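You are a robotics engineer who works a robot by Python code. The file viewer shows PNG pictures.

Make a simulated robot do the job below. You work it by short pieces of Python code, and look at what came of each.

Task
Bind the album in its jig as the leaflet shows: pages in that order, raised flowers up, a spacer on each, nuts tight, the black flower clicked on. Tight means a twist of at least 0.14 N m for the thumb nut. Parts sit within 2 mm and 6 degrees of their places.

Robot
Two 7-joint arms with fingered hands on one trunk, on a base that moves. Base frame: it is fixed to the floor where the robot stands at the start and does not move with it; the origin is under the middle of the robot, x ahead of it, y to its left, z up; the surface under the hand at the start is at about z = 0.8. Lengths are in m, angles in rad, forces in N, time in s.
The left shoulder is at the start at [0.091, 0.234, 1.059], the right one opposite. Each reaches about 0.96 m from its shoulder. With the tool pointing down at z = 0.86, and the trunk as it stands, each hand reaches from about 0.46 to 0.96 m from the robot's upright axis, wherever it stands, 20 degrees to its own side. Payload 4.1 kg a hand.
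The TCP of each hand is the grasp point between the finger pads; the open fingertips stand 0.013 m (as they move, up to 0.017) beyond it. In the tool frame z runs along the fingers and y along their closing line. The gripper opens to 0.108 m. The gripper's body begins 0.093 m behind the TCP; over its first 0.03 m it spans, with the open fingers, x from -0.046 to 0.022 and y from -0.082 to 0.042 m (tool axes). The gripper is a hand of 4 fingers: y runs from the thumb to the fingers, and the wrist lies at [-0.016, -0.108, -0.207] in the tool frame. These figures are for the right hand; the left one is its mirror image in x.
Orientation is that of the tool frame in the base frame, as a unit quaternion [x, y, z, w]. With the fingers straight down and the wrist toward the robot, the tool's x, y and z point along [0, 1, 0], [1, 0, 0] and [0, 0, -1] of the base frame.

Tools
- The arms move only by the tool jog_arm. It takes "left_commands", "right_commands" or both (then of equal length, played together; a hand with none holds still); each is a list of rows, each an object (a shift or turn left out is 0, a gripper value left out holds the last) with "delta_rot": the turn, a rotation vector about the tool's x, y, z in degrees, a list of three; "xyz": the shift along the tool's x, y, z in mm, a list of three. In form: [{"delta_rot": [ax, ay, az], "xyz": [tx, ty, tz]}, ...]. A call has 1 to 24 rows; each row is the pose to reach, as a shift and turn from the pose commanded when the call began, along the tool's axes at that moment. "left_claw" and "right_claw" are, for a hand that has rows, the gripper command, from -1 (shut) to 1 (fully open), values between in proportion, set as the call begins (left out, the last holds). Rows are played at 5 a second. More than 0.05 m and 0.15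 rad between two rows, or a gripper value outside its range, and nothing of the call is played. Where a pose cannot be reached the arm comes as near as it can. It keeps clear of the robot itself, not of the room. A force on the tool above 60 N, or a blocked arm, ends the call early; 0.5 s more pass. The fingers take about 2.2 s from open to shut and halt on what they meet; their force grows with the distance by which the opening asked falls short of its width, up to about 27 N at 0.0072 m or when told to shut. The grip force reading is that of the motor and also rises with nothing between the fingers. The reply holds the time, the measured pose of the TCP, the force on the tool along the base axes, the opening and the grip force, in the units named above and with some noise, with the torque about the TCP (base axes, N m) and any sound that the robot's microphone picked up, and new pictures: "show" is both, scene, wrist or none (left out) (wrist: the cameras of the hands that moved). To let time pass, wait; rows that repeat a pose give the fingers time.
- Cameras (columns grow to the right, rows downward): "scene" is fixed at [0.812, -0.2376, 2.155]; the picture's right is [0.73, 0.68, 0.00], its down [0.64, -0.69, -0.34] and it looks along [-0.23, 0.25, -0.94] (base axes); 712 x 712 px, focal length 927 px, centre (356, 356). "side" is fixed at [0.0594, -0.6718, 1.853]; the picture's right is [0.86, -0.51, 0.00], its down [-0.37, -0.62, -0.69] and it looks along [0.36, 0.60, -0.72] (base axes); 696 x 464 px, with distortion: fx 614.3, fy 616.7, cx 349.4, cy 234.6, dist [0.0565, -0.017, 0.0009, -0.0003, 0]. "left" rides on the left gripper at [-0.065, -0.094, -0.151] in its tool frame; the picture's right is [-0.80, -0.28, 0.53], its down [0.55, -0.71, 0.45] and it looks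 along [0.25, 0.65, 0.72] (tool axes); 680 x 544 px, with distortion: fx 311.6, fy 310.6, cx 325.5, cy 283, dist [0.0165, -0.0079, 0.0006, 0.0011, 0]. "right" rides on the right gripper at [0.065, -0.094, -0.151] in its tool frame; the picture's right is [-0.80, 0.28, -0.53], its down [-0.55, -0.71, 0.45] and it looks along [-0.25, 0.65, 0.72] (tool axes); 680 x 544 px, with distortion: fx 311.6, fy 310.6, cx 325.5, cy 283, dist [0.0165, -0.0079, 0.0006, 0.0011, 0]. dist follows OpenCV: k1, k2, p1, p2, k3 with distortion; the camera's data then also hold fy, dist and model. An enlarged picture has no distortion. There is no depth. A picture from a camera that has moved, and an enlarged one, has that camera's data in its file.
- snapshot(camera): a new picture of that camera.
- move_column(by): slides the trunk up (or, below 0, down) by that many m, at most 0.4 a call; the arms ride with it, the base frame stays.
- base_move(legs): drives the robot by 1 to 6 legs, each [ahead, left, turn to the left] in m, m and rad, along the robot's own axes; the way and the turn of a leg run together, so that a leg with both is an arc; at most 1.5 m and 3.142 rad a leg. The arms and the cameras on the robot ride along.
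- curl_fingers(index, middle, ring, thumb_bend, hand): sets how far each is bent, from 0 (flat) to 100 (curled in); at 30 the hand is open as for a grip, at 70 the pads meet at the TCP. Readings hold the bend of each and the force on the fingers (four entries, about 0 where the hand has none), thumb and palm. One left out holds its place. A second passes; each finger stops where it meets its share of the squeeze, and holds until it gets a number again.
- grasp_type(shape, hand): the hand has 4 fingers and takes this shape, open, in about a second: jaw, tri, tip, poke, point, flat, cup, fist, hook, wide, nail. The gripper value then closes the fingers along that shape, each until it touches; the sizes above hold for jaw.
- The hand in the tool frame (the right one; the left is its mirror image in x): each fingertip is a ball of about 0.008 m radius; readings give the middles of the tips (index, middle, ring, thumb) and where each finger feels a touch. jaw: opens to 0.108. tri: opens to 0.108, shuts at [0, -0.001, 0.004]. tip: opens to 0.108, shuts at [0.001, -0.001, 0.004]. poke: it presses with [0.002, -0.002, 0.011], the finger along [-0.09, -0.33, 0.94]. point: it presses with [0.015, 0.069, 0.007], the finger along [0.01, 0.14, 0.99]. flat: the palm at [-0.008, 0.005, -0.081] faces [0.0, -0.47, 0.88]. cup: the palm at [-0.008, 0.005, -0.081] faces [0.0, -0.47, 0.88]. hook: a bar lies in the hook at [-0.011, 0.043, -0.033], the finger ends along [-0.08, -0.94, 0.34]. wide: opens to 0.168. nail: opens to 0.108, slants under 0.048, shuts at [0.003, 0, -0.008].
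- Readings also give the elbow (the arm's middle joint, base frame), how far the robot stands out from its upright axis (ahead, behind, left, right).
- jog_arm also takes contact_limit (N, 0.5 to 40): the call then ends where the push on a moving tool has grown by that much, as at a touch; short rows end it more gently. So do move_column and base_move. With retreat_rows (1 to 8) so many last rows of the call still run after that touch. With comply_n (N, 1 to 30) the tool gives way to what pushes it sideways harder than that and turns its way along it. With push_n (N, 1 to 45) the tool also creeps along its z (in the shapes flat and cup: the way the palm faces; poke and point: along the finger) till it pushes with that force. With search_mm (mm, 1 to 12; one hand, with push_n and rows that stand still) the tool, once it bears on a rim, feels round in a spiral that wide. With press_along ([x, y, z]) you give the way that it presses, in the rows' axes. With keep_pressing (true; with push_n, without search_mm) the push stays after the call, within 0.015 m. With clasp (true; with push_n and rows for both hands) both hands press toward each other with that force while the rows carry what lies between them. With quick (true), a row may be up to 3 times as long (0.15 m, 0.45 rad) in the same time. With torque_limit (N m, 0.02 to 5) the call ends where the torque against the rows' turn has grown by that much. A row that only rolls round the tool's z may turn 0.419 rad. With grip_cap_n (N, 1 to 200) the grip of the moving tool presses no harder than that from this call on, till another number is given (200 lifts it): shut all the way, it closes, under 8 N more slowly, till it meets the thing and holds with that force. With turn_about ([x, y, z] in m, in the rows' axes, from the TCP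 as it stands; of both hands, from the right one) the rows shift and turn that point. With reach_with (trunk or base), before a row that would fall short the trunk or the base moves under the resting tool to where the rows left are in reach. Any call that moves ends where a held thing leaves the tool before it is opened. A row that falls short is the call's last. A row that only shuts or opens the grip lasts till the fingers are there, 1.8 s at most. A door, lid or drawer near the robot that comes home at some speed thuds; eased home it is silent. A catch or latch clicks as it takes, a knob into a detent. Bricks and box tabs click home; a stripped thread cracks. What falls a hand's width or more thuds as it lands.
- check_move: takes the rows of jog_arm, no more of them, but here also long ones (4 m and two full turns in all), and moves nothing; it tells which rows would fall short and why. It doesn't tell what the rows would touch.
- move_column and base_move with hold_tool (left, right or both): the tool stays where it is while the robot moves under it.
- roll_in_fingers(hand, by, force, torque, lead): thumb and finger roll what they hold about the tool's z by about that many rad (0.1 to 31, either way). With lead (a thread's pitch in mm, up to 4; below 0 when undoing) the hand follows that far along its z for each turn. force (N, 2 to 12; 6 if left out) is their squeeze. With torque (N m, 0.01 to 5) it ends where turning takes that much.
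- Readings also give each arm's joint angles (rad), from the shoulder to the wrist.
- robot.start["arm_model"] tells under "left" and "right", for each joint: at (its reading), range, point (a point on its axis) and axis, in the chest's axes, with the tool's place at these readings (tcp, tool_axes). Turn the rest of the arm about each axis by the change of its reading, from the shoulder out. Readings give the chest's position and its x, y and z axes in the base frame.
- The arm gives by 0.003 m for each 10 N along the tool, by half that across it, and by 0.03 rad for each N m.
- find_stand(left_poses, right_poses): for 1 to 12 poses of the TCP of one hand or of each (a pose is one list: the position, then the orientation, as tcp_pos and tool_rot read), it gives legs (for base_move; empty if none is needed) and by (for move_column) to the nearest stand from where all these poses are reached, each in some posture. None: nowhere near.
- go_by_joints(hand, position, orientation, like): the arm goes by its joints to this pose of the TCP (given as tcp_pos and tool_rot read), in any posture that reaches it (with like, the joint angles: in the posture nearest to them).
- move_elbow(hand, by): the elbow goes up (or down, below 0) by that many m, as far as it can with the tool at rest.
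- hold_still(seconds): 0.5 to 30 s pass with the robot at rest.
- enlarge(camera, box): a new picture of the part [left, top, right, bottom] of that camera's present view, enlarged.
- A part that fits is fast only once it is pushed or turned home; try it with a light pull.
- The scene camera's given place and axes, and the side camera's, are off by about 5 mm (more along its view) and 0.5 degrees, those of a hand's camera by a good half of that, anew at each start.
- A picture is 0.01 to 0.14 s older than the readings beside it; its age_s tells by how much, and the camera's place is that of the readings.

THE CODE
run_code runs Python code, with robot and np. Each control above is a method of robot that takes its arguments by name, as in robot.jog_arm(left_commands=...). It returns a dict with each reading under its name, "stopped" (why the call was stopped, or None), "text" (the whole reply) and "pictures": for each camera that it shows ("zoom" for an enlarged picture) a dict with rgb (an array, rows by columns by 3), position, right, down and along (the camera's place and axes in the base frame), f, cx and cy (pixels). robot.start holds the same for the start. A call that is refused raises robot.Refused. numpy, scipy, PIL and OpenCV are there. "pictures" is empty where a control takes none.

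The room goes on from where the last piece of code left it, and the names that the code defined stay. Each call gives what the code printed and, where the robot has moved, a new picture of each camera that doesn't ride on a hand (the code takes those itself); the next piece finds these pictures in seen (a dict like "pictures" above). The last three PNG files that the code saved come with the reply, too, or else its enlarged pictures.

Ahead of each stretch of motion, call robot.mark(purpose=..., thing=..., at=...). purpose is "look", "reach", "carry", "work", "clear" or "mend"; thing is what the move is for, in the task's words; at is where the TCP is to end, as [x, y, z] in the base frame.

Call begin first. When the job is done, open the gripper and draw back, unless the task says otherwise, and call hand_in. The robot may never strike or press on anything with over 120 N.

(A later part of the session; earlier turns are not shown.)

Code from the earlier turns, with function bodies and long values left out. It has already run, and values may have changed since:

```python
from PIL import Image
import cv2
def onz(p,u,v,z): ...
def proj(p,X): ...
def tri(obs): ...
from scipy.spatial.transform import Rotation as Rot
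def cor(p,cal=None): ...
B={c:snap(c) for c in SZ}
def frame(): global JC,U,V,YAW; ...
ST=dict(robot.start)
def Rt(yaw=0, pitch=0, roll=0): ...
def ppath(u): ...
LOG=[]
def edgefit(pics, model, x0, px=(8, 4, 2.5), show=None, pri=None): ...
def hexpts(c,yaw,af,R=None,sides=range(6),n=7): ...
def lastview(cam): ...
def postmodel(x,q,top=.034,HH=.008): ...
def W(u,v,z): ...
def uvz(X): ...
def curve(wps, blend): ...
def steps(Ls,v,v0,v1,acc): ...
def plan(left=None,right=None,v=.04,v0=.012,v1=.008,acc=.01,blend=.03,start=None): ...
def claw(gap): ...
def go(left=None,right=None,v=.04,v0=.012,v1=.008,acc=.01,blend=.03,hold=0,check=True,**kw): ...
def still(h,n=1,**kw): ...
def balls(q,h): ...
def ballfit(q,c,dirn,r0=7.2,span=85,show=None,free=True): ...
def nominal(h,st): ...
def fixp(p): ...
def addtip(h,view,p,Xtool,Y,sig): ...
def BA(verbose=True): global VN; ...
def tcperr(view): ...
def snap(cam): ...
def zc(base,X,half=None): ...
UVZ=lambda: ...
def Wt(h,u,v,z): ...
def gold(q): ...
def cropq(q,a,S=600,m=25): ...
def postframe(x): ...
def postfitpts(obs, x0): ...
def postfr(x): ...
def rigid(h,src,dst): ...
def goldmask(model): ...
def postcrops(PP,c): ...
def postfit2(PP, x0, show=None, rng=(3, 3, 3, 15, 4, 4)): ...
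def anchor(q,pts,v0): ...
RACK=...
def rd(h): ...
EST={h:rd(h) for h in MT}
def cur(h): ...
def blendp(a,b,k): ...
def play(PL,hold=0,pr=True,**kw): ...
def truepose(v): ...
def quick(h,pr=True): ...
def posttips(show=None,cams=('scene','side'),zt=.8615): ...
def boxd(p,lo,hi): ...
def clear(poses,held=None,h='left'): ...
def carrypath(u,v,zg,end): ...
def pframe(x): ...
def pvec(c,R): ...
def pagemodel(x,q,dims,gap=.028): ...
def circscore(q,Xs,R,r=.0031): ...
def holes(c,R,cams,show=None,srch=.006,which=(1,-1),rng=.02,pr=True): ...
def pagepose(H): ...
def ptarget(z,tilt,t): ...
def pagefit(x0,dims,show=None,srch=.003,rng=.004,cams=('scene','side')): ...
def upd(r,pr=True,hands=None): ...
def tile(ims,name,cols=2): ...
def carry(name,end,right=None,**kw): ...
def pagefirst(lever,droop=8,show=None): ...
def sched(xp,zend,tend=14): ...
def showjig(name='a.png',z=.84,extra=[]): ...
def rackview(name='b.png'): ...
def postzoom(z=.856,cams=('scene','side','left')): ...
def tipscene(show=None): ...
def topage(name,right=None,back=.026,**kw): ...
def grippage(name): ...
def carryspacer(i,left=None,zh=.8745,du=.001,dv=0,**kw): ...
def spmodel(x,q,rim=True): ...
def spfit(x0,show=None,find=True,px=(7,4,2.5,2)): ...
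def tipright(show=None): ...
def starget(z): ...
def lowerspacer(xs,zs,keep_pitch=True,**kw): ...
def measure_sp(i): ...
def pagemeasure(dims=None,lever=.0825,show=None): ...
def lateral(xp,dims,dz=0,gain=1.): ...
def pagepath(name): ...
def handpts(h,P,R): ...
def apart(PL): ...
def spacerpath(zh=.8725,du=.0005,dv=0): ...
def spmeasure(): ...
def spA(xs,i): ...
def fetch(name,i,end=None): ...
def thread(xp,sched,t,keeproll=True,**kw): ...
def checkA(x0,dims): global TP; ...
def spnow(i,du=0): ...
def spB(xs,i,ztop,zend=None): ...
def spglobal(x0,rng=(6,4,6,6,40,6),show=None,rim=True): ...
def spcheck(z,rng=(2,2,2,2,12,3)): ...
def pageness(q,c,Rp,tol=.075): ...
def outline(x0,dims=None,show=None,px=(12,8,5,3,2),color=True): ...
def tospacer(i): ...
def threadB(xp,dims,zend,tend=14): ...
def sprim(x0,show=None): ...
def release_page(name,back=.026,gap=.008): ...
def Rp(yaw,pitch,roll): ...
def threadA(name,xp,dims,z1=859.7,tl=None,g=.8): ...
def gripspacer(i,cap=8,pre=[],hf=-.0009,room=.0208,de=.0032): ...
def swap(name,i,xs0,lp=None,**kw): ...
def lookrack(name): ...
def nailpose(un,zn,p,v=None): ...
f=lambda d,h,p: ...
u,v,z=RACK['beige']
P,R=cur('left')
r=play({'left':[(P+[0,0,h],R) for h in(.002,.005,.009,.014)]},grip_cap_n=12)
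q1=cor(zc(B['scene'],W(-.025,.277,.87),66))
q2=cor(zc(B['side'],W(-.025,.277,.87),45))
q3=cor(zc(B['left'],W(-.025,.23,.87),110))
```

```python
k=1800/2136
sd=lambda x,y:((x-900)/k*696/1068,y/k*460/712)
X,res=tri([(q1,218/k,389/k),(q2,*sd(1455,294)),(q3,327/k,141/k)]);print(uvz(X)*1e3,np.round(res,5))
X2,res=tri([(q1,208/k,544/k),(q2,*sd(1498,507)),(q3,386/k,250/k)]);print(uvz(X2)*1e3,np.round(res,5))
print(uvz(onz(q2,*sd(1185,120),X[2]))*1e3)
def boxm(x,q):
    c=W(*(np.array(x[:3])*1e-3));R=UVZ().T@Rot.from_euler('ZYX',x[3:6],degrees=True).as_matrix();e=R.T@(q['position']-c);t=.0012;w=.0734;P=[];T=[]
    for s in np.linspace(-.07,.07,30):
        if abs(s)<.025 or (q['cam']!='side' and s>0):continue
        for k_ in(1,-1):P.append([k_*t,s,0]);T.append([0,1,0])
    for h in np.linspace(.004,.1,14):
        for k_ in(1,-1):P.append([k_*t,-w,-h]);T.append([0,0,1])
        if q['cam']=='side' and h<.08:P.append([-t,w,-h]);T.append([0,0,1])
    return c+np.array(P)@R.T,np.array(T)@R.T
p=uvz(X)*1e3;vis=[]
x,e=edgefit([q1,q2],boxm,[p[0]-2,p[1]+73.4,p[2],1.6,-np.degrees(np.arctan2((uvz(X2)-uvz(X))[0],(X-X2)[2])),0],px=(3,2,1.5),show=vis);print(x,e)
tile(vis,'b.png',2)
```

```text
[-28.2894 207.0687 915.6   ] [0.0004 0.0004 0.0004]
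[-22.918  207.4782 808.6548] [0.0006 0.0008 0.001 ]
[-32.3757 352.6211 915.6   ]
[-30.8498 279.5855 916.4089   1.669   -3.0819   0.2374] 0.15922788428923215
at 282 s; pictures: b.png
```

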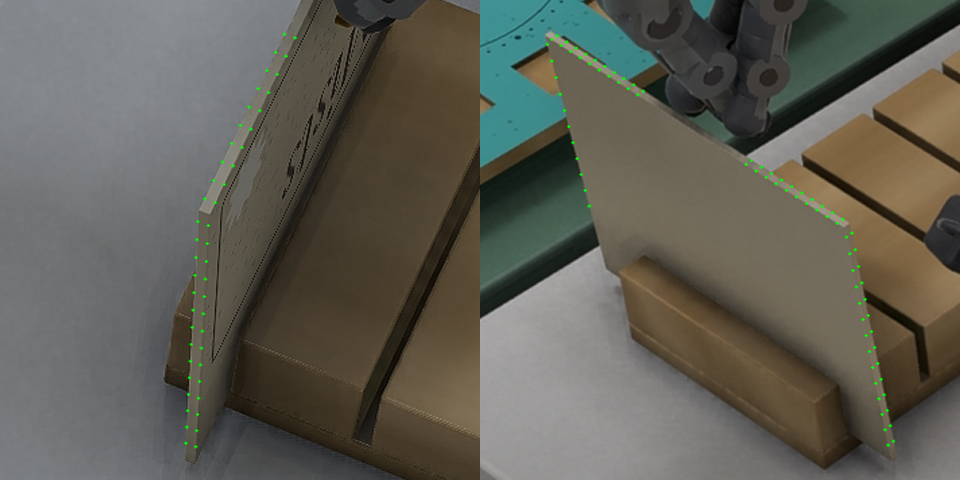

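```python
RACK['beige']=(-.0308,.2796,.9162)
EST['left']=blendp(EST['left'],rd('left'),.5)
P,R=cur('left');R=Rt(1.6)
robot.mark(purpose='mend',thing='beige front cover',at=W(-.0285,.2796,.9025).tolist())
play({'left':[(P+[0,0,.005],R),(P+[0,0,.009],R)]},pr=False)
wp=[(W(-.024,.279,.934),R),(W(-.0265,.2796,.934),R),(W(-.0285,.2796,.9335),R),(W(-.0285,.2796,.932),R)]+[(W(-.0285,.2796,z_),R) for z_ in(.927,.922,.917,.912,.907,.9025)]
r=play({'left':wp},left_claw=claw(.014),contact_limit=4);assert not r['stopped']
print(ST['left_fingertips'],ST.get('left_touch'))
still('left',1,left_claw=claw(.0003),grip_cap_n=14);print(ST['left_fingertips'],ST.get('left_touch'))
B['left']=snap('left');u,v,z=RACK['beige']
tile([cv2.resize(zc(B['left'],W(u,v,z-.01),60)['rgb'],(625,500)),cv2.resize(zc(B['scene'],W(u,v,z-.01),40)['rgb'],(500,500)),cv2.resize(zc(B['side'],W(u,v,z-.02),39)['rgb'],(750,500))],'b.png',3)
```

```text
t 285.4 stopped: None {}
  left [-28.4 280.4 902.5] ypr [ 1.6 -0.1 -0.1] F [ 0.8 -0.1  0.1] gap 0.0134 grip 0.1 [0.0, 0.1, 0.0, 0.0, 0.0] q [ 0.38  1.33 -0.81  2.22  0.5  -1.12  1.32]
[[-0.0099, 0.014, 0.0045], [0.0082, 0.0151, 0.0039], [0.0273, -0.0071, -0.0597], [-0.0001, -0.0145, 0.0023]] None
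t 286.5 stopped: None {'left_mean force': [0.08, -0.28, 0.4]}
  left [-28.6 280.3 903. ] ypr [ 1.6 -0.1 -0.1] F [ 1.2 -0.1  0.3] gap 0.0 grip 14.3 [1.8, 2.3, 0.0, 0.1, 3.4] q [ 0.38  1.33 -0.81  2.22  0.5  -1.12  1.32]
[[-0.0096, 0.0052, 0.0034], [0.0097, 0.005, 0.0026], [0.0268, -0.0066, -0.0619], [-0.002, -0.004, 0.0038]] [[-0.0089, 0.0015, 0.004], [0.0063, 0.002, 0.0083], None, [-0.0019, 0.0003, 0.0017]]
at 287 s; pictures: scene, side, b.png
```

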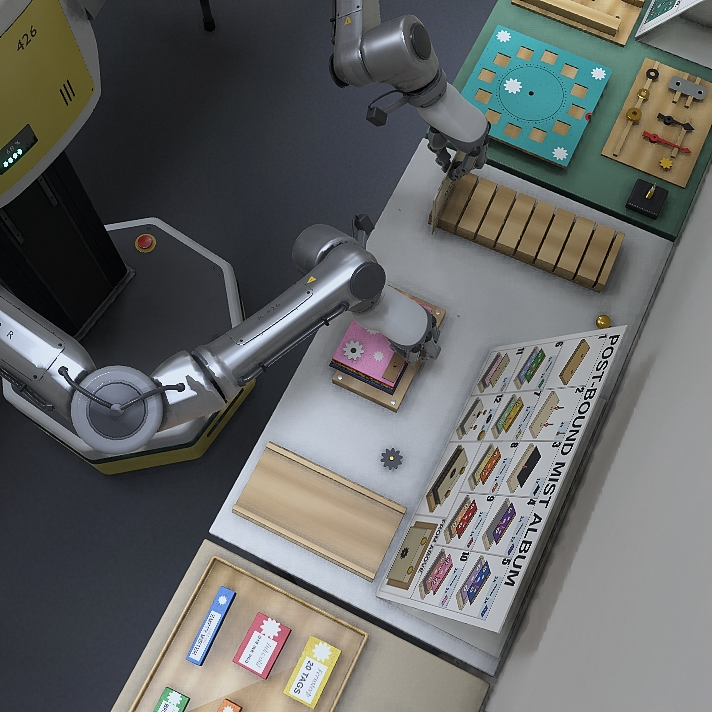

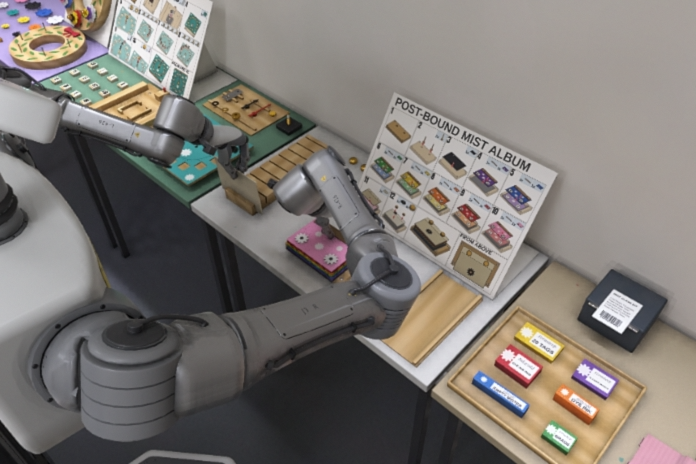

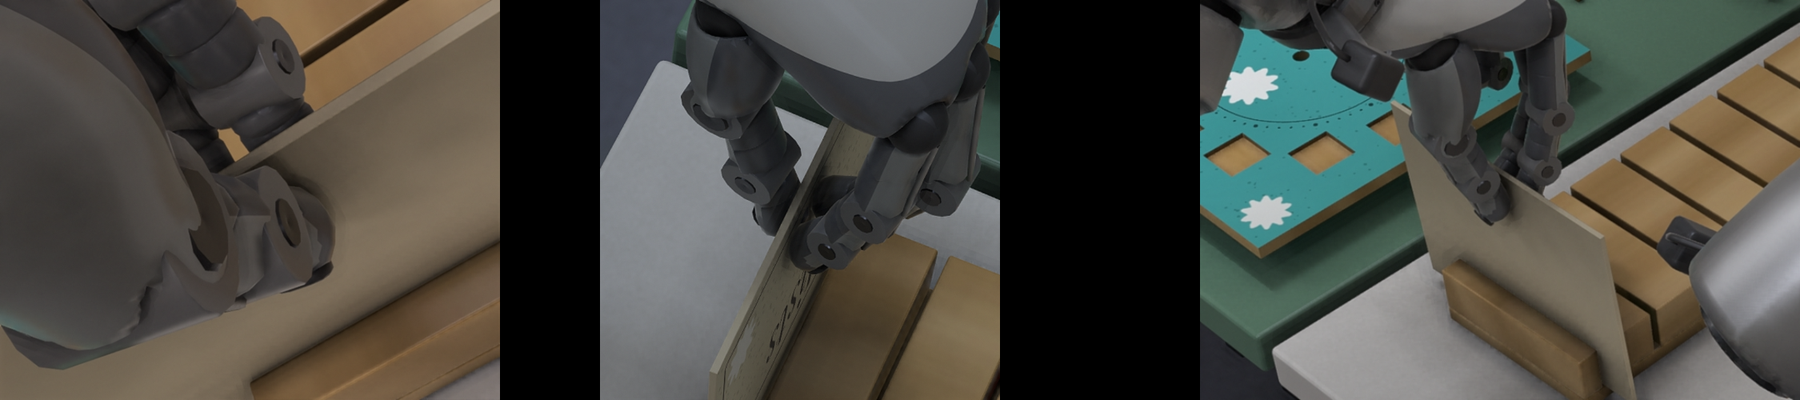

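```python
P,R=cur('left')
robot.mark(purpose='carry',thing='beige front cover',at=W(-.056,0,.895).tolist())
r=play({'left':[(P+[0,0,h]+h*.15*U,R) for h in(.002,.005,.009,.014)]})
print(ST['left_fingertips'],ST.get('left_touch'))
B['left']=snap('left')
tile([cv2.resize(zc(B['left'],W(u,v,z),60)['rgb'],(625,500)),cv2.resize(zc(B['scene'],W(u,v,z),40)['rgb'],(500,500)),cv2.resize(zc(B['side'],W(u,v,z-.02),39)['rgb'],(750,500))],'b.png',3)
```

```text
t 287.8 stopped: None {}
  left [-26.5 278.4 916.7] ypr [ 1.6 -0.1 -0.1] F [ 2.4  0.  -2.3] gap 0.0 grip 13.9 [3.6, 6.0, 0.1, 0.0, 9.0] q [ 0.4   1.35 -0.79  2.23  0.53 -1.14  1.31]
[[-0.0103, 0.0054, 0.0044], [0.0093, 0.0067, 0.0038], [0.0273, -0.0055, -0.0707], [-0.0022, -0.0015, 0.0023]] [[-0.0102, 0.0025, 0.0042], [0.0067, 0.003, 0.0091], None, [-0.002, 0.0005, 0.0017]]
at 288 s; pictures: scene, side, b.png
```

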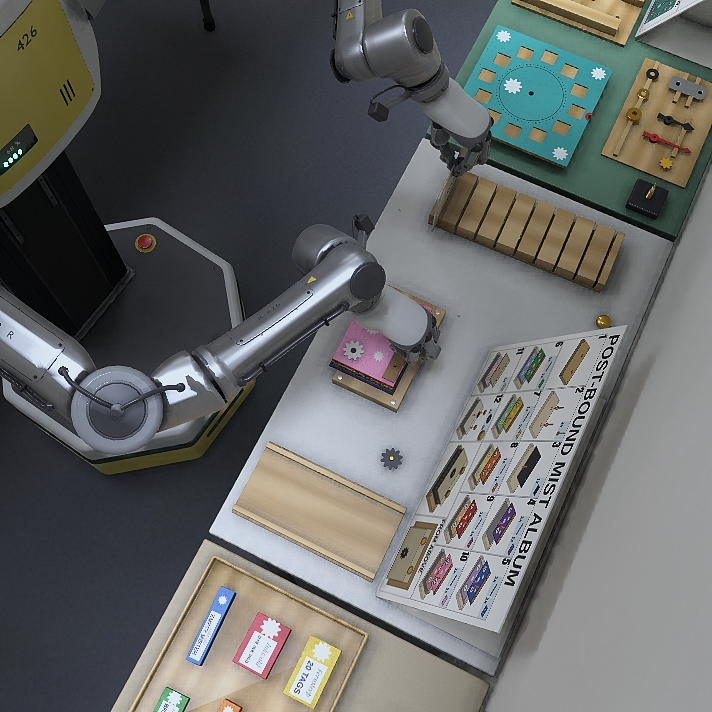

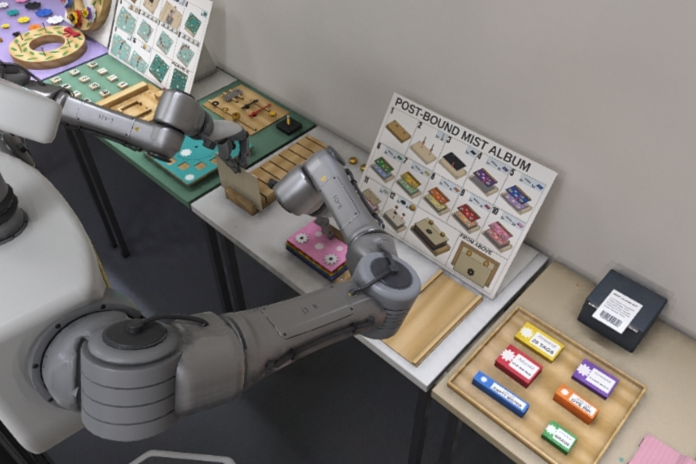

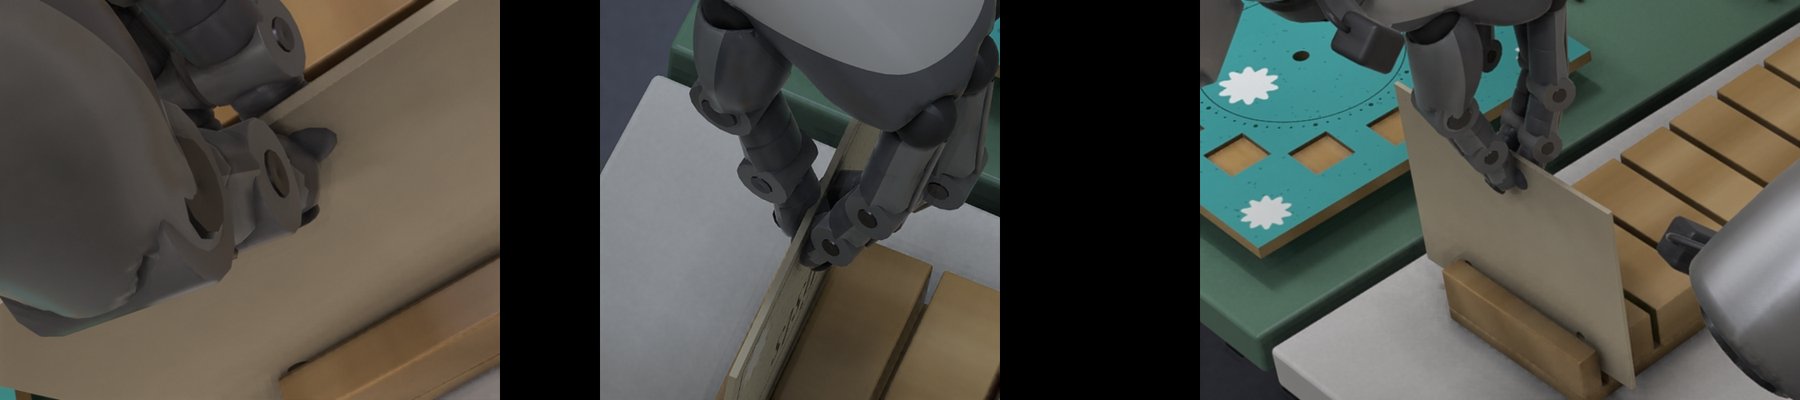

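```python
q1=cor(zc(B['scene'],W(-.025,.277,.885),66));q2=cor(zc(B['side'],W(-.025,.277,.885),45))
best=None
for u_ in(-27,-25,-23):
  for ln in(-3,0,3):
    x,e=edgefit([q1,q2],boxm,[u_,279.6,930,1.6,ln,0],px=(6,4,2,1.5))
    if best is None or e<best[1]:best=(x,e)
vis=[];x,e=edgefit([q1,q2],boxm,best[0],px=(2,1.5),show=vis);print(x,e,uvz(cur('left')[0])*1e3)
q=cor(zc(B['scene'],W(-.022,.279,.905)));vis.append(cropq(q,proj(q,np.array([W(-.022,.279,.905)+a*.018*b for a in(1,-1) for b in(U,V)])),S=480,m=5)['rgb'])
B['right']=snap('right')
vis.append(cv2.resize(zc(B['right'],W(-.025,.279,.89),46)['rgb'],(600,480)))
tile(vis,'b.png',2)
```

```text
[-27.0785 275.9228 930.676    3.2333   0.6472  -0.612 ] 0.19201790264662236 [-26.3967 279.5479 916.5119]
at 288 s; pictures: b.png
```

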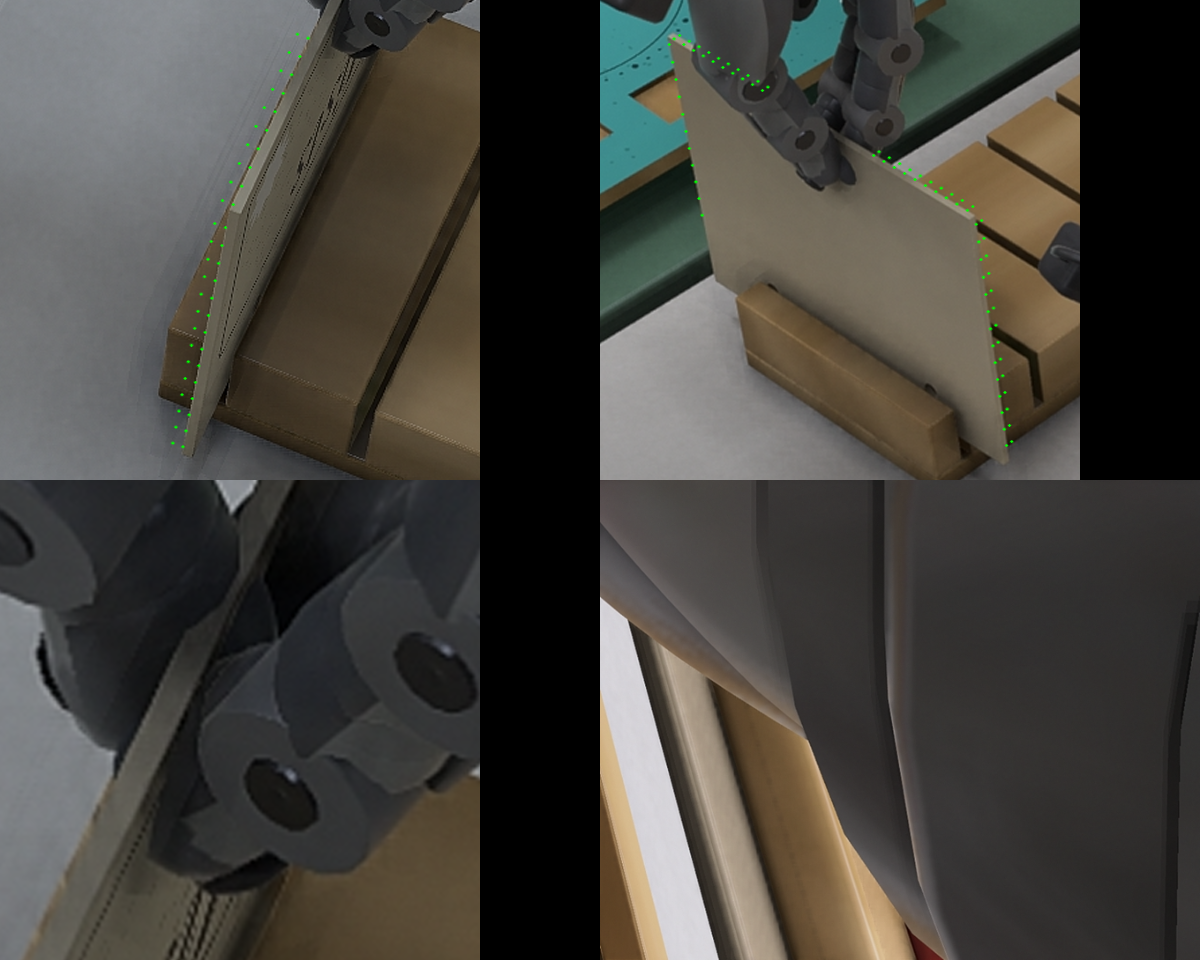

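```python
P,R=cur('left')
r=play({'left':[(P+[0,0,h]+du*U,R) for h,du in((.003,.001),(.008,.0025),(.014,.004),(.021,.005),(.029,.006),(.036,.006))]},grip_cap_n=10)
print(ST['left_fingertips'],ST.get('left_touch'))
q1=cor(zc(B['scene'],W(-.025,.277,.915),70));q2=cor(zc(B['side'],W(-.025,.277,.915),48));B['left']=snap('left')
tile([q1['rgb'],cv2.resize(q2['rgb'],(1068,712))],'b.png',2)
```

```text
t 289.5 stopped: None {}
  left [-21.4 279.6 952.6] ypr [ 1.6 -0.1 -0.1] F [1.1 1.  0.1] gap 0.0 grip 10.2 [4.2, 3.1, 0.1, 0.0, 7.3] q [ 0.45  1.39 -0.76  2.26  0.63 -1.17  1.29]
[[-0.0102, 0.0079, 0.0052], [0.011, 0.0024, 0.0036], [0.0273, -0.0055, -0.0707], [-0.0022, -0.0004, 0.0022]] [[-0.0101, 0.0061, 0.0044], [0.0103, 0.0012, 0.0021], None, [-0.0023, 0.0025, 0.0012]]
at 290 s; pictures: scene, side, b.png
```

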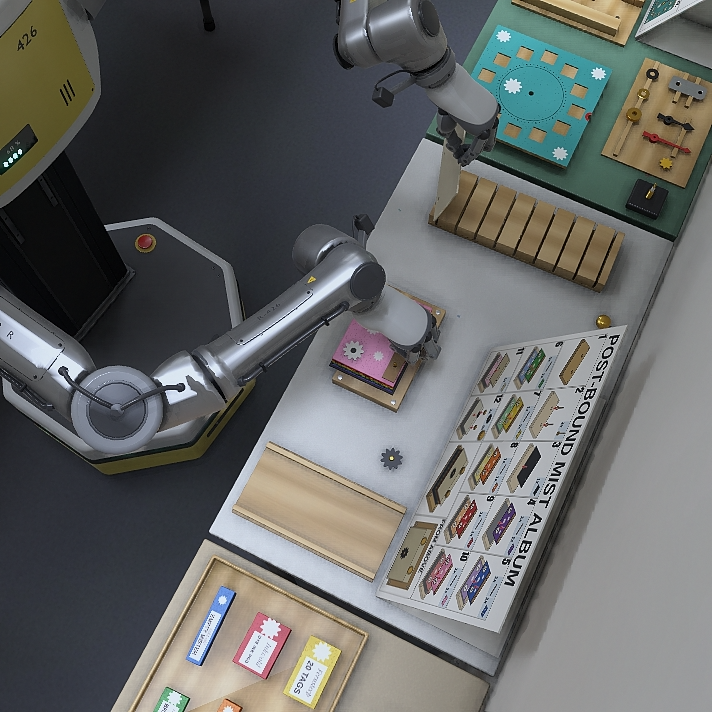

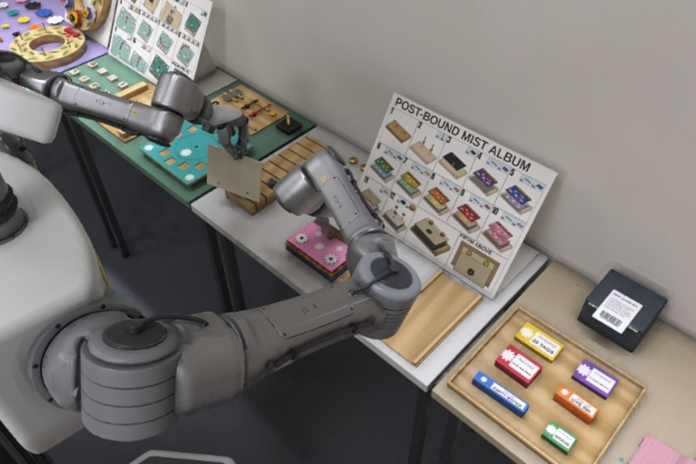

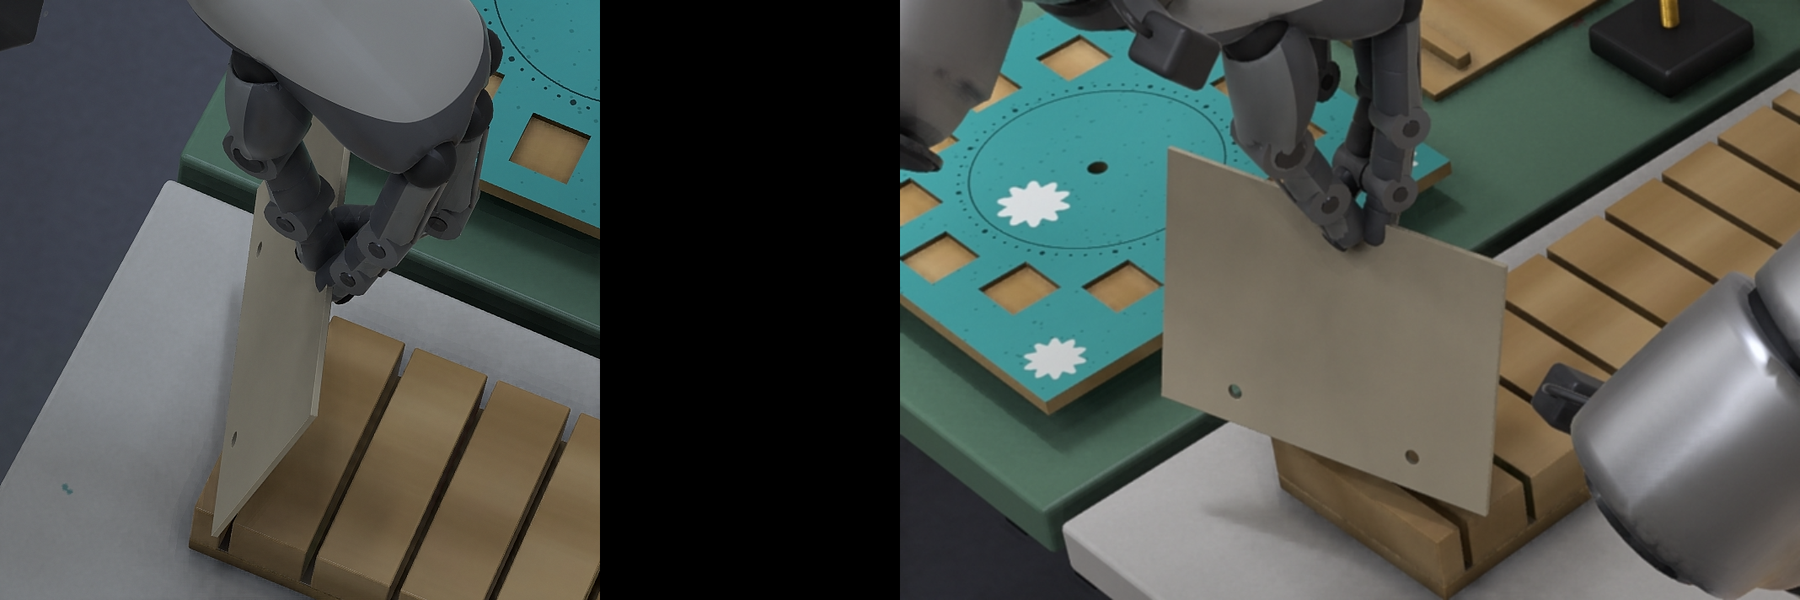

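```python
r=still('left',2,grip_cap_n=5.5)
print(ST['left_fingertips'],ST.get('left_touch'),ST['left_bend'])
q1=cor(zc(B['scene'],W(-.025,.277,.915),70));q2=cor(zc(B['side'],W(-.025,.277,.915),48));B['left']=snap('left')
tile([q1['rgb'],cv2.resize(q2['rgb'],(1068,712))],'b.png',2)
```

```text
t 290.4 stopped: None {'left_mean force': [-0.25, 0.31, -0.83]}
  left [-20.  279.7 952.4] ypr [ 1.6 -0.1 -0.1] F [-0.7 -1.5 -0.6] gap 0.0 grip 5.8 [2.5, 0.6, 0.0, 0.0, 3.1] q [ 0.46  1.39 -0.76  2.26  0.63 -1.18  1.29]
[[-0.0098, 0.0063, 0.0048], [0.0093, 0.0041, 0.003], [0.0273, -0.0055, -0.0707], [-0.0027, -0.0034, 0.0016]] [[-0.0105, 0.0049, 0.0043], [0.0084, -0.0003, 0.0016], None, [-0.0011, -0.001, 0.003]] [68.0, 71.0, 100.0, 70.0]
at 291 s; pictures: scene, side, b.png
```

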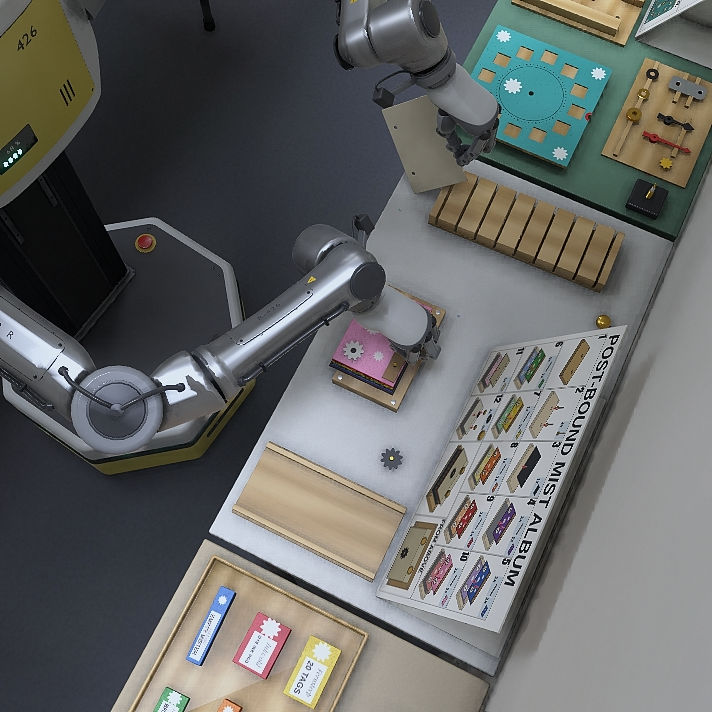

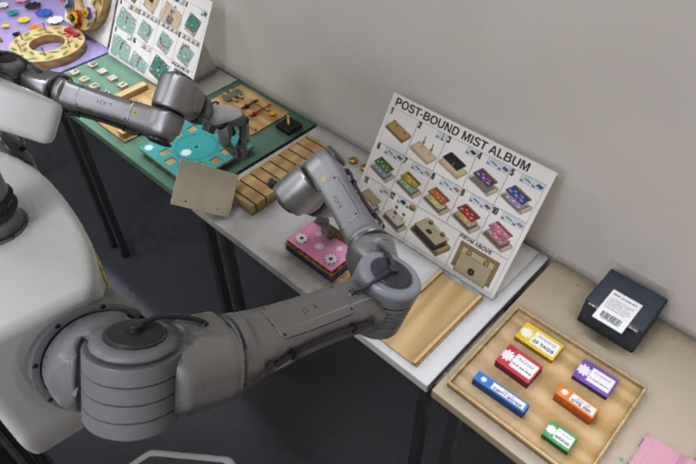

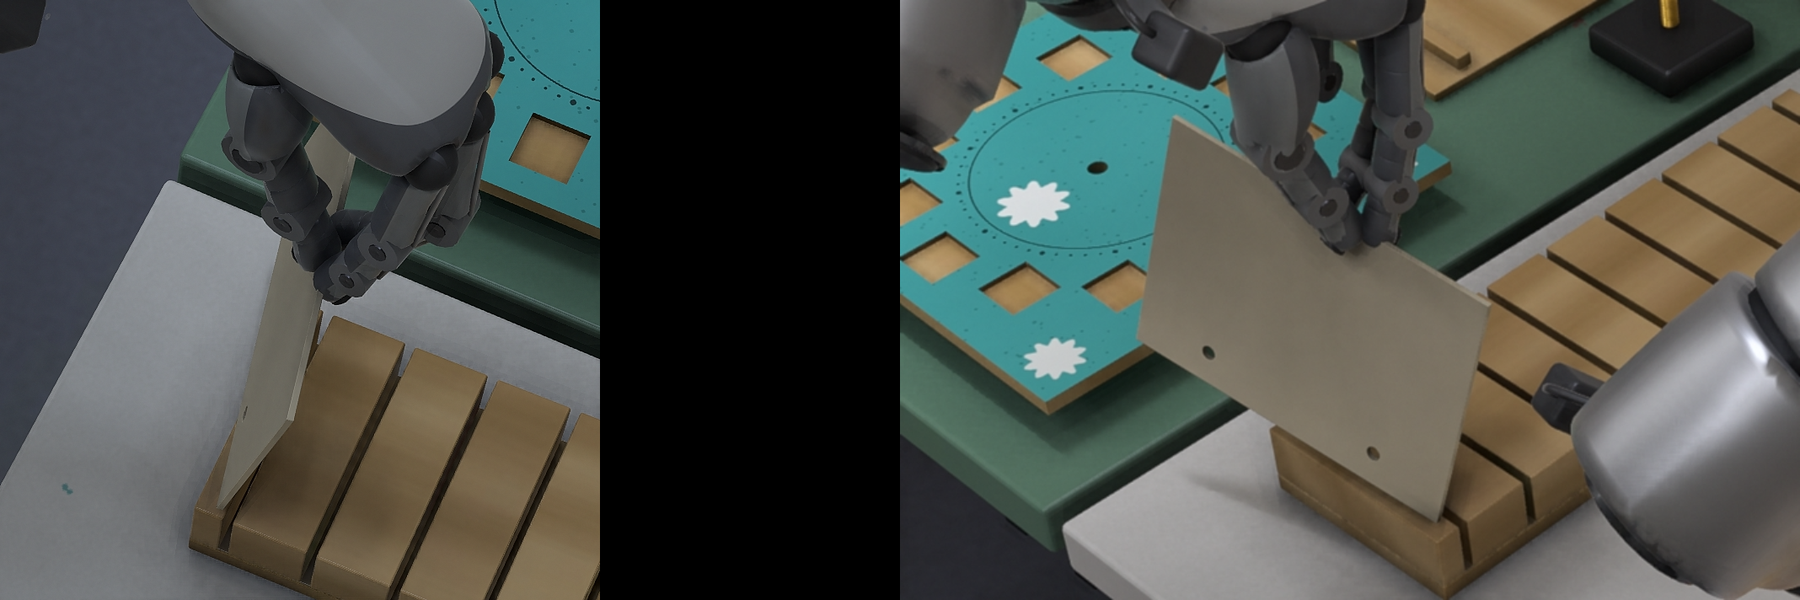

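```python
r=upd(robot.hold_still(seconds=1.0));print([l for l in r['text'].split('\n') if 'sound' in l.lower() or 'heard' in l.lower()])
for c in('scene','side','left','right'):B[c]=snap(c)
tile([B['left']['rgb'],B['right']['rgb']],'b.png',2)
```

```text
t 292.4 stopped: None {'left_mean force': [-0.11, -0.1, -0.02], 'right_mean force': [-0.04, -0.19, 0.68], 'heard': 'thud'}
  left [-20.1 279.5 952.6] ypr [ 1.6 -0.1 -0.1] F [ 0.3 -0.2 -0.2] gap 0.0 grip 6.3 [0.0, 0.1, 0.0, 0.0, 0.1] q [ 0.46  1.39 -0.76  2.26  0.63 -1.18  1.29]
  right [ 27.1   0.9 862.9] ypr [-2.5  2.7  1.1] F [-0.3 -0.5  0.3] gap 0.0245 grip 0.3 [0.0, 0.0, 0.0, 0.0, 0.0] q [ 1.19  0.28 -1.19  1.38 -2.6   1.3  -1.86]
['heard: thud']
at 292 s; pictures: scene, side, b.png
```

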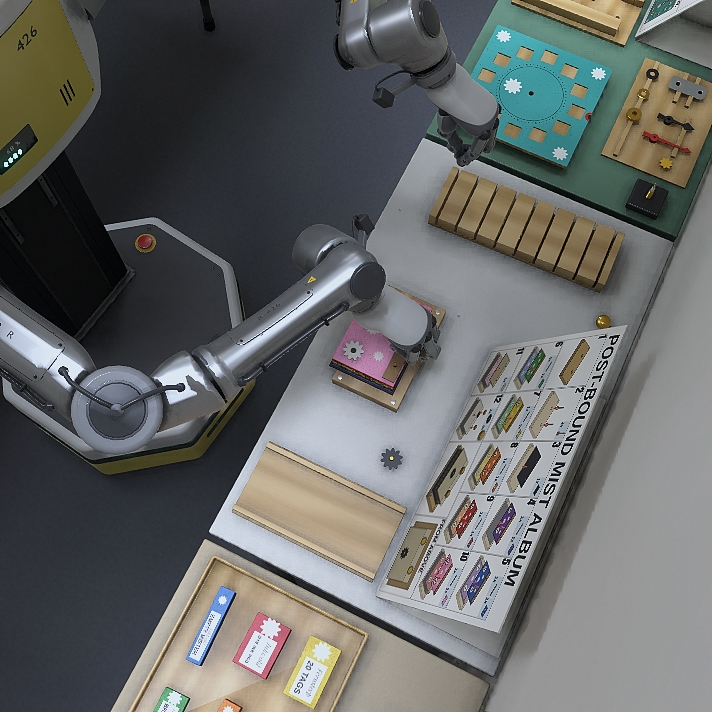

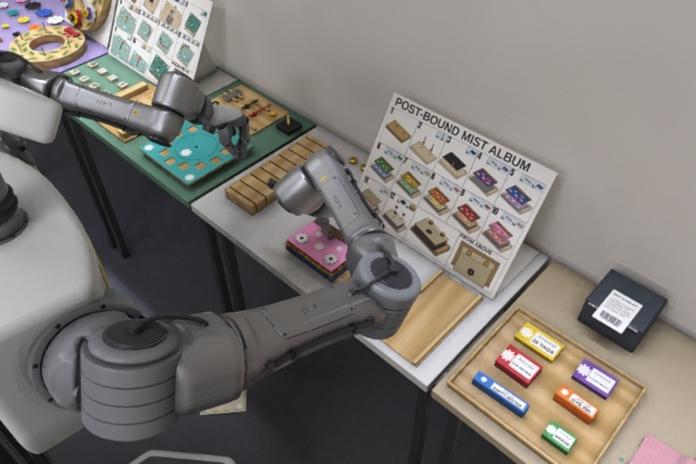

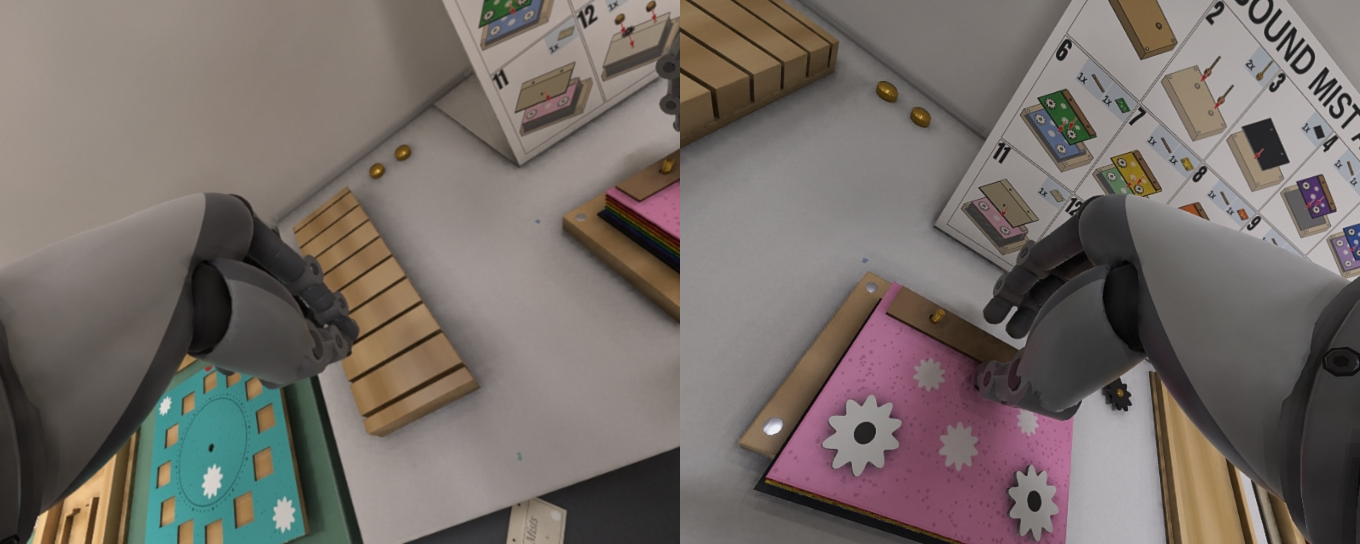

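```python
X0=onz(cor(B['left']),537,522,.003);print(X0,uvz(X0));X1=onz(cor(B['side']),225,405,.003);print(X1,uvz(X1))
ql=cor(zc(B['left'],X0,46));qs=cor(zc(B['side'],X0,45))
tile([ql['rgb'],cv2.resize(qs['rgb'],(816,544))],'b.png',2)
print(ST['robot x, y, heading'],ST['stands out'],ST['chest position'],U,V,W(0,0,0))
print(robot.start['arm_model'])
```

```text
[0.2533 0.4309 0.003 ] [-0.1753  0.3175  0.0027]
[0.2292 0.4133 0.003 ] [-0.2033  0.3074  0.0027]
[-0.0805, -0.0251, 0.148] [0.706, 0.289, 0.678, 0.318] [-0.0808, -0.0226, 1.2446] [ 0.9601  0.2797 -0.    ] [-0.2797  0.9601  0.    ] [0.5104 0.175  0.0003]
{'left': {'at': [1.32418, 1.07198, -0.68085, 2.21028, 1.2521, -1.81654, 1.27392], 'range': [[-1.15192, 2.96706], [-0.40143, 2.56563], [-2.56563, 2.56563], [0.03491, 2.51327], [-2.86234, 2.86234], [-2.00713, 2.00713], [-3.00197, 3.00197]], 'point': [[0.0655, 0.1658, 0.0006], [0.0865, 0.2346, 0.0163], [0.1663, 0.317, 0.0212], [0.3718, 0.4899, 0.0478], [0.4092, 0.3984, 0.0966], [0.4761, 0.2093, 0.2166], [0.5095, 0.2093, 0.173]], 'axis': [[0.0013, -0.9554, -0.2954], [0.2401, -0.2864, 0.9275], [-0.6946, -0.7181, -0.042], [0.3758, -0.3125, -0.8724], [-0.0776, 0.9275, -0.3657], [-0.7592, -0.2927, -0.5813], [-0.6079, 0.0, 0.794]], 'slides': [False, False, False, False, False, False, False], 'tcp': [0.5859, 0.1931, 0.0105], 'tool_axes': [[-0.0001, 1.0, 0.0], [1.0, 0.0001, 0.0077], [0.0077, 0.0, -1.0]]}, 'right': {'at': [1.43222, 1.14302, -0.72606, 1.66051, -1.86209, 1.64497, -2.38552], 'range': [[-1.15192, 2.96706], [-0.40143, 2.56563], [-2.56563, 2.56563], [0.03491, 2.51327], [-2.86234, 2.86234], [-2.00713, 2.00713], [-3.00197, 3.00197]], 'point': [[0.0655, -0.1655, 0.0006], [0.087, -0.2336, 0.0186], [0.1626, -0.3186, 0.0342], [0.3577, -0.4975, 0.0868], [0.4361, -0.4467, 0.1453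], [0.5197, -0.2456, 0.2303], [0.5531, -0.2456, 0.1867]], 'axis': [[-0.0013, -0.9553, 0.2957], [-0.1341, -0.2928, -0.9467], [0.6583, -0.7404, 0.1358], [-0.4648, -0.258, 0.847], [0.5308, 0.6845, 0.4998], [-0.5453, 0.7272, -0.4169], [0.6076, 0.0003, -0.7942]], 'slides': [False, False, False, False, False, False, False], 'tcp': [0.6295, -0.2293, 0.0242], 'tool_axes': [[-0.0006, 1.0, 0.0], [1.0, 0.0006, 0.0073], [0.0073, 0.0, -1.0]]}}
at 292 s; pictures: b.png
```

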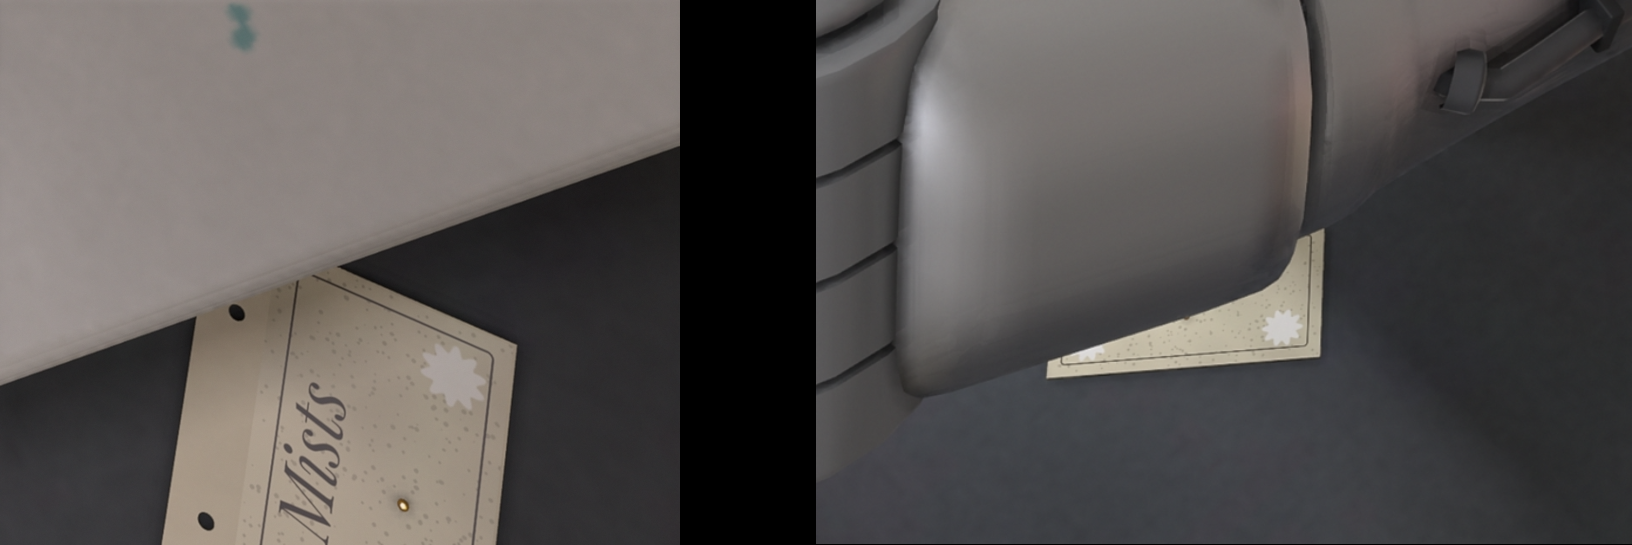

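```python
for l in LOG:
    if l['t']>268:print(l['t'],'R',l['right_contact_force'],l['right_tcp_pos'][2],l['right_finger forces'],l.get('right_touch'),'L',l['left_contact_force'],l['left_moment'])
for nm,(a,b) in dict(h1=(237,313),h2=(206,521),stud=(403,505),corner=(517,345)).items():print(nm,np.round(uvz(onz(ql,a,b,.003)),4))
for a,b in((1047,378),(1320,356)):print(np.round(uvz(onz(qs,(a-816)*696/816,b*qs['rgb'].shape[0]/544,.003)),4))
z1=robot.enlarge(camera='side',box=[60,180,360,464])['pictures']['zoom'];z1['cam']='side';z1=fixp(z1)
im=(np.clip(z1['rgb']/255.*2.2,0,1)**.8*255).astype('uint8');Image.fromarray(cv2.resize(im,None,fx=1.6,fy=1.6)).save('b.png');print(z1['rgb'].shape)
```

```text
269.2 R [-0.1, -0.4, -0.9] 0.8704 [4.5, 3.1, 0.0, 0.0, 7.6, 0.1] [[0.0089, 0.0077, 0.0037], [-0.0101, 0.0092, 0.0042], None, [-0.0002, -0.0109, 0.0042]] L [0.4, 0.8, 0.1] [-0.02, 0.04, -0.01]
270.5 R [-0.1, -0.3, -0.9] 0.8654 [4.5, 3.0, 0.0, 0.0, 7.4, 0.1] [[0.0088, 0.0086, 0.0042], [-0.0099, 0.0091, 0.004], None, [0.0002, -0.0114, 0.0032]] L [0.4, -0.1, -0.2] [0.04, -0.01, 0.0]
271.4 R [-0.2, 0.5, -0.4] 0.8629 [0.0, 0.0, 0.0, 0.0, 0.0, 0.0] None L [-0.2, 0.2, -0.1] [0.03, 0.0, -0.03]
272.9 R [0.3, 0.6, 0.5] 0.8631 [0.0, 0.0, 0.1, 0.1, 0.0, 0.0] None L [-0.2, 0.7, 0.1] [0.02, 0.03, 0.0]
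274.4 R [0.2, 0.0, -0.3] 0.8632 [0.0, 0.1, 0.1, 0.0, 0.1, 0.0] None L [-0.5, -0.5, -0.3] [0.03, 0.0, 0.0]
275.5 R [-1.2, -0.2, 0.6] 0.8632 [0.0, 0.1, 0.0, 0.0, 0.0, 0.0] None L [-0.3, 0.2, 1.1] [-0.02, -0.04, 0.01]
276.7 R [-0.1, -0.7, 1.5] 0.8633 [0.0, 0.0, 0.0, 0.0, 0.0, 0.0] None L [-0.1, -0.2, 0.7] [0.0, 0.02, -0.01]
277.7 R [0.2, 0.6, 1.6] 0.8633 [0.0, 0.0, 0.1, 0.0, 0.1, 0.1] None L [-1.9, -1.9, 6.8] [-0.17, -0.14, -0.18]
279.2 R [0.7, -0.4, 0.0] 0.8632 [0.0, 0.1, 0.0, 0.0, 0.1, 0.0] None L [0.3, 0.5, 0.1] [0.05, -0.03, 0.03]
282.9 R [-1.2, 0.7, -0.3] 0.8631 [0.0, 0.0, 0.1, 0.1, 0.0, 0.0] None L [1.2, -0.5, -0.9] [-0.03, 0.03, -0.01]
285.4 R [0.2, 0.2, -0.5] 0.8631 [0.0, 0.0, 0.0, 0.0, 0.1, 0.0] None L [0.8, 0.1, 0.1] [0.0, 0.06, -0.01]
286.5 R [-0.5, -0.4, 0.6] 0.8632 [0.1, 0.0, 0.0, 0.0, 0.0, 0.1] None L [1.2, 0.2, 0.3] [0.01, -0.01, 0.04]
287.8 R [-0.1, -0.1, 0.2] 0.8631 [0.2, 0.0, 0.1, 0.1, 0.0, 0.2] None L [2.3, 0.7, -2.3] [0.1, -0.01, 0.07]
289.5 R [0.0, -1.0, 0.6] 0.8632 [0.0, 0.1, 0.0, 0.0, 0.0, 0.0] None L [0.8, 1.3, 0.1] [0.0, 0.03, 0.02]
290.4 R [-0.1, 0.2, 3.3] 0.8632 [0.0, 0.0, 0.1, 0.0, 0.0, 0.0] None L [-0.3, -1.6, -0.6] [-0.1, 0.0, -0.12]
292.4 R [-0.1, -0.6, 0.3] 0.8632 [0.0, 0.0, 0.0, 0.0, 0.0, 0.1] None L [0.3, -0.1, -0.2] [0.02, 0.03, 0.0]
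h1 [-0.1341  0.3351  0.0027]
h2 [-0.1931  0.3888  0.0027]
stud [-0.2066  0.3146  0.0027]
corner [-0.1722  0.2429  0.0027]
[-0.2801  0.3397  0.0027]
[-0.1708  0.2416  0.0027]
(460, 696, 3)
at 292 s; pictures: b.png
```

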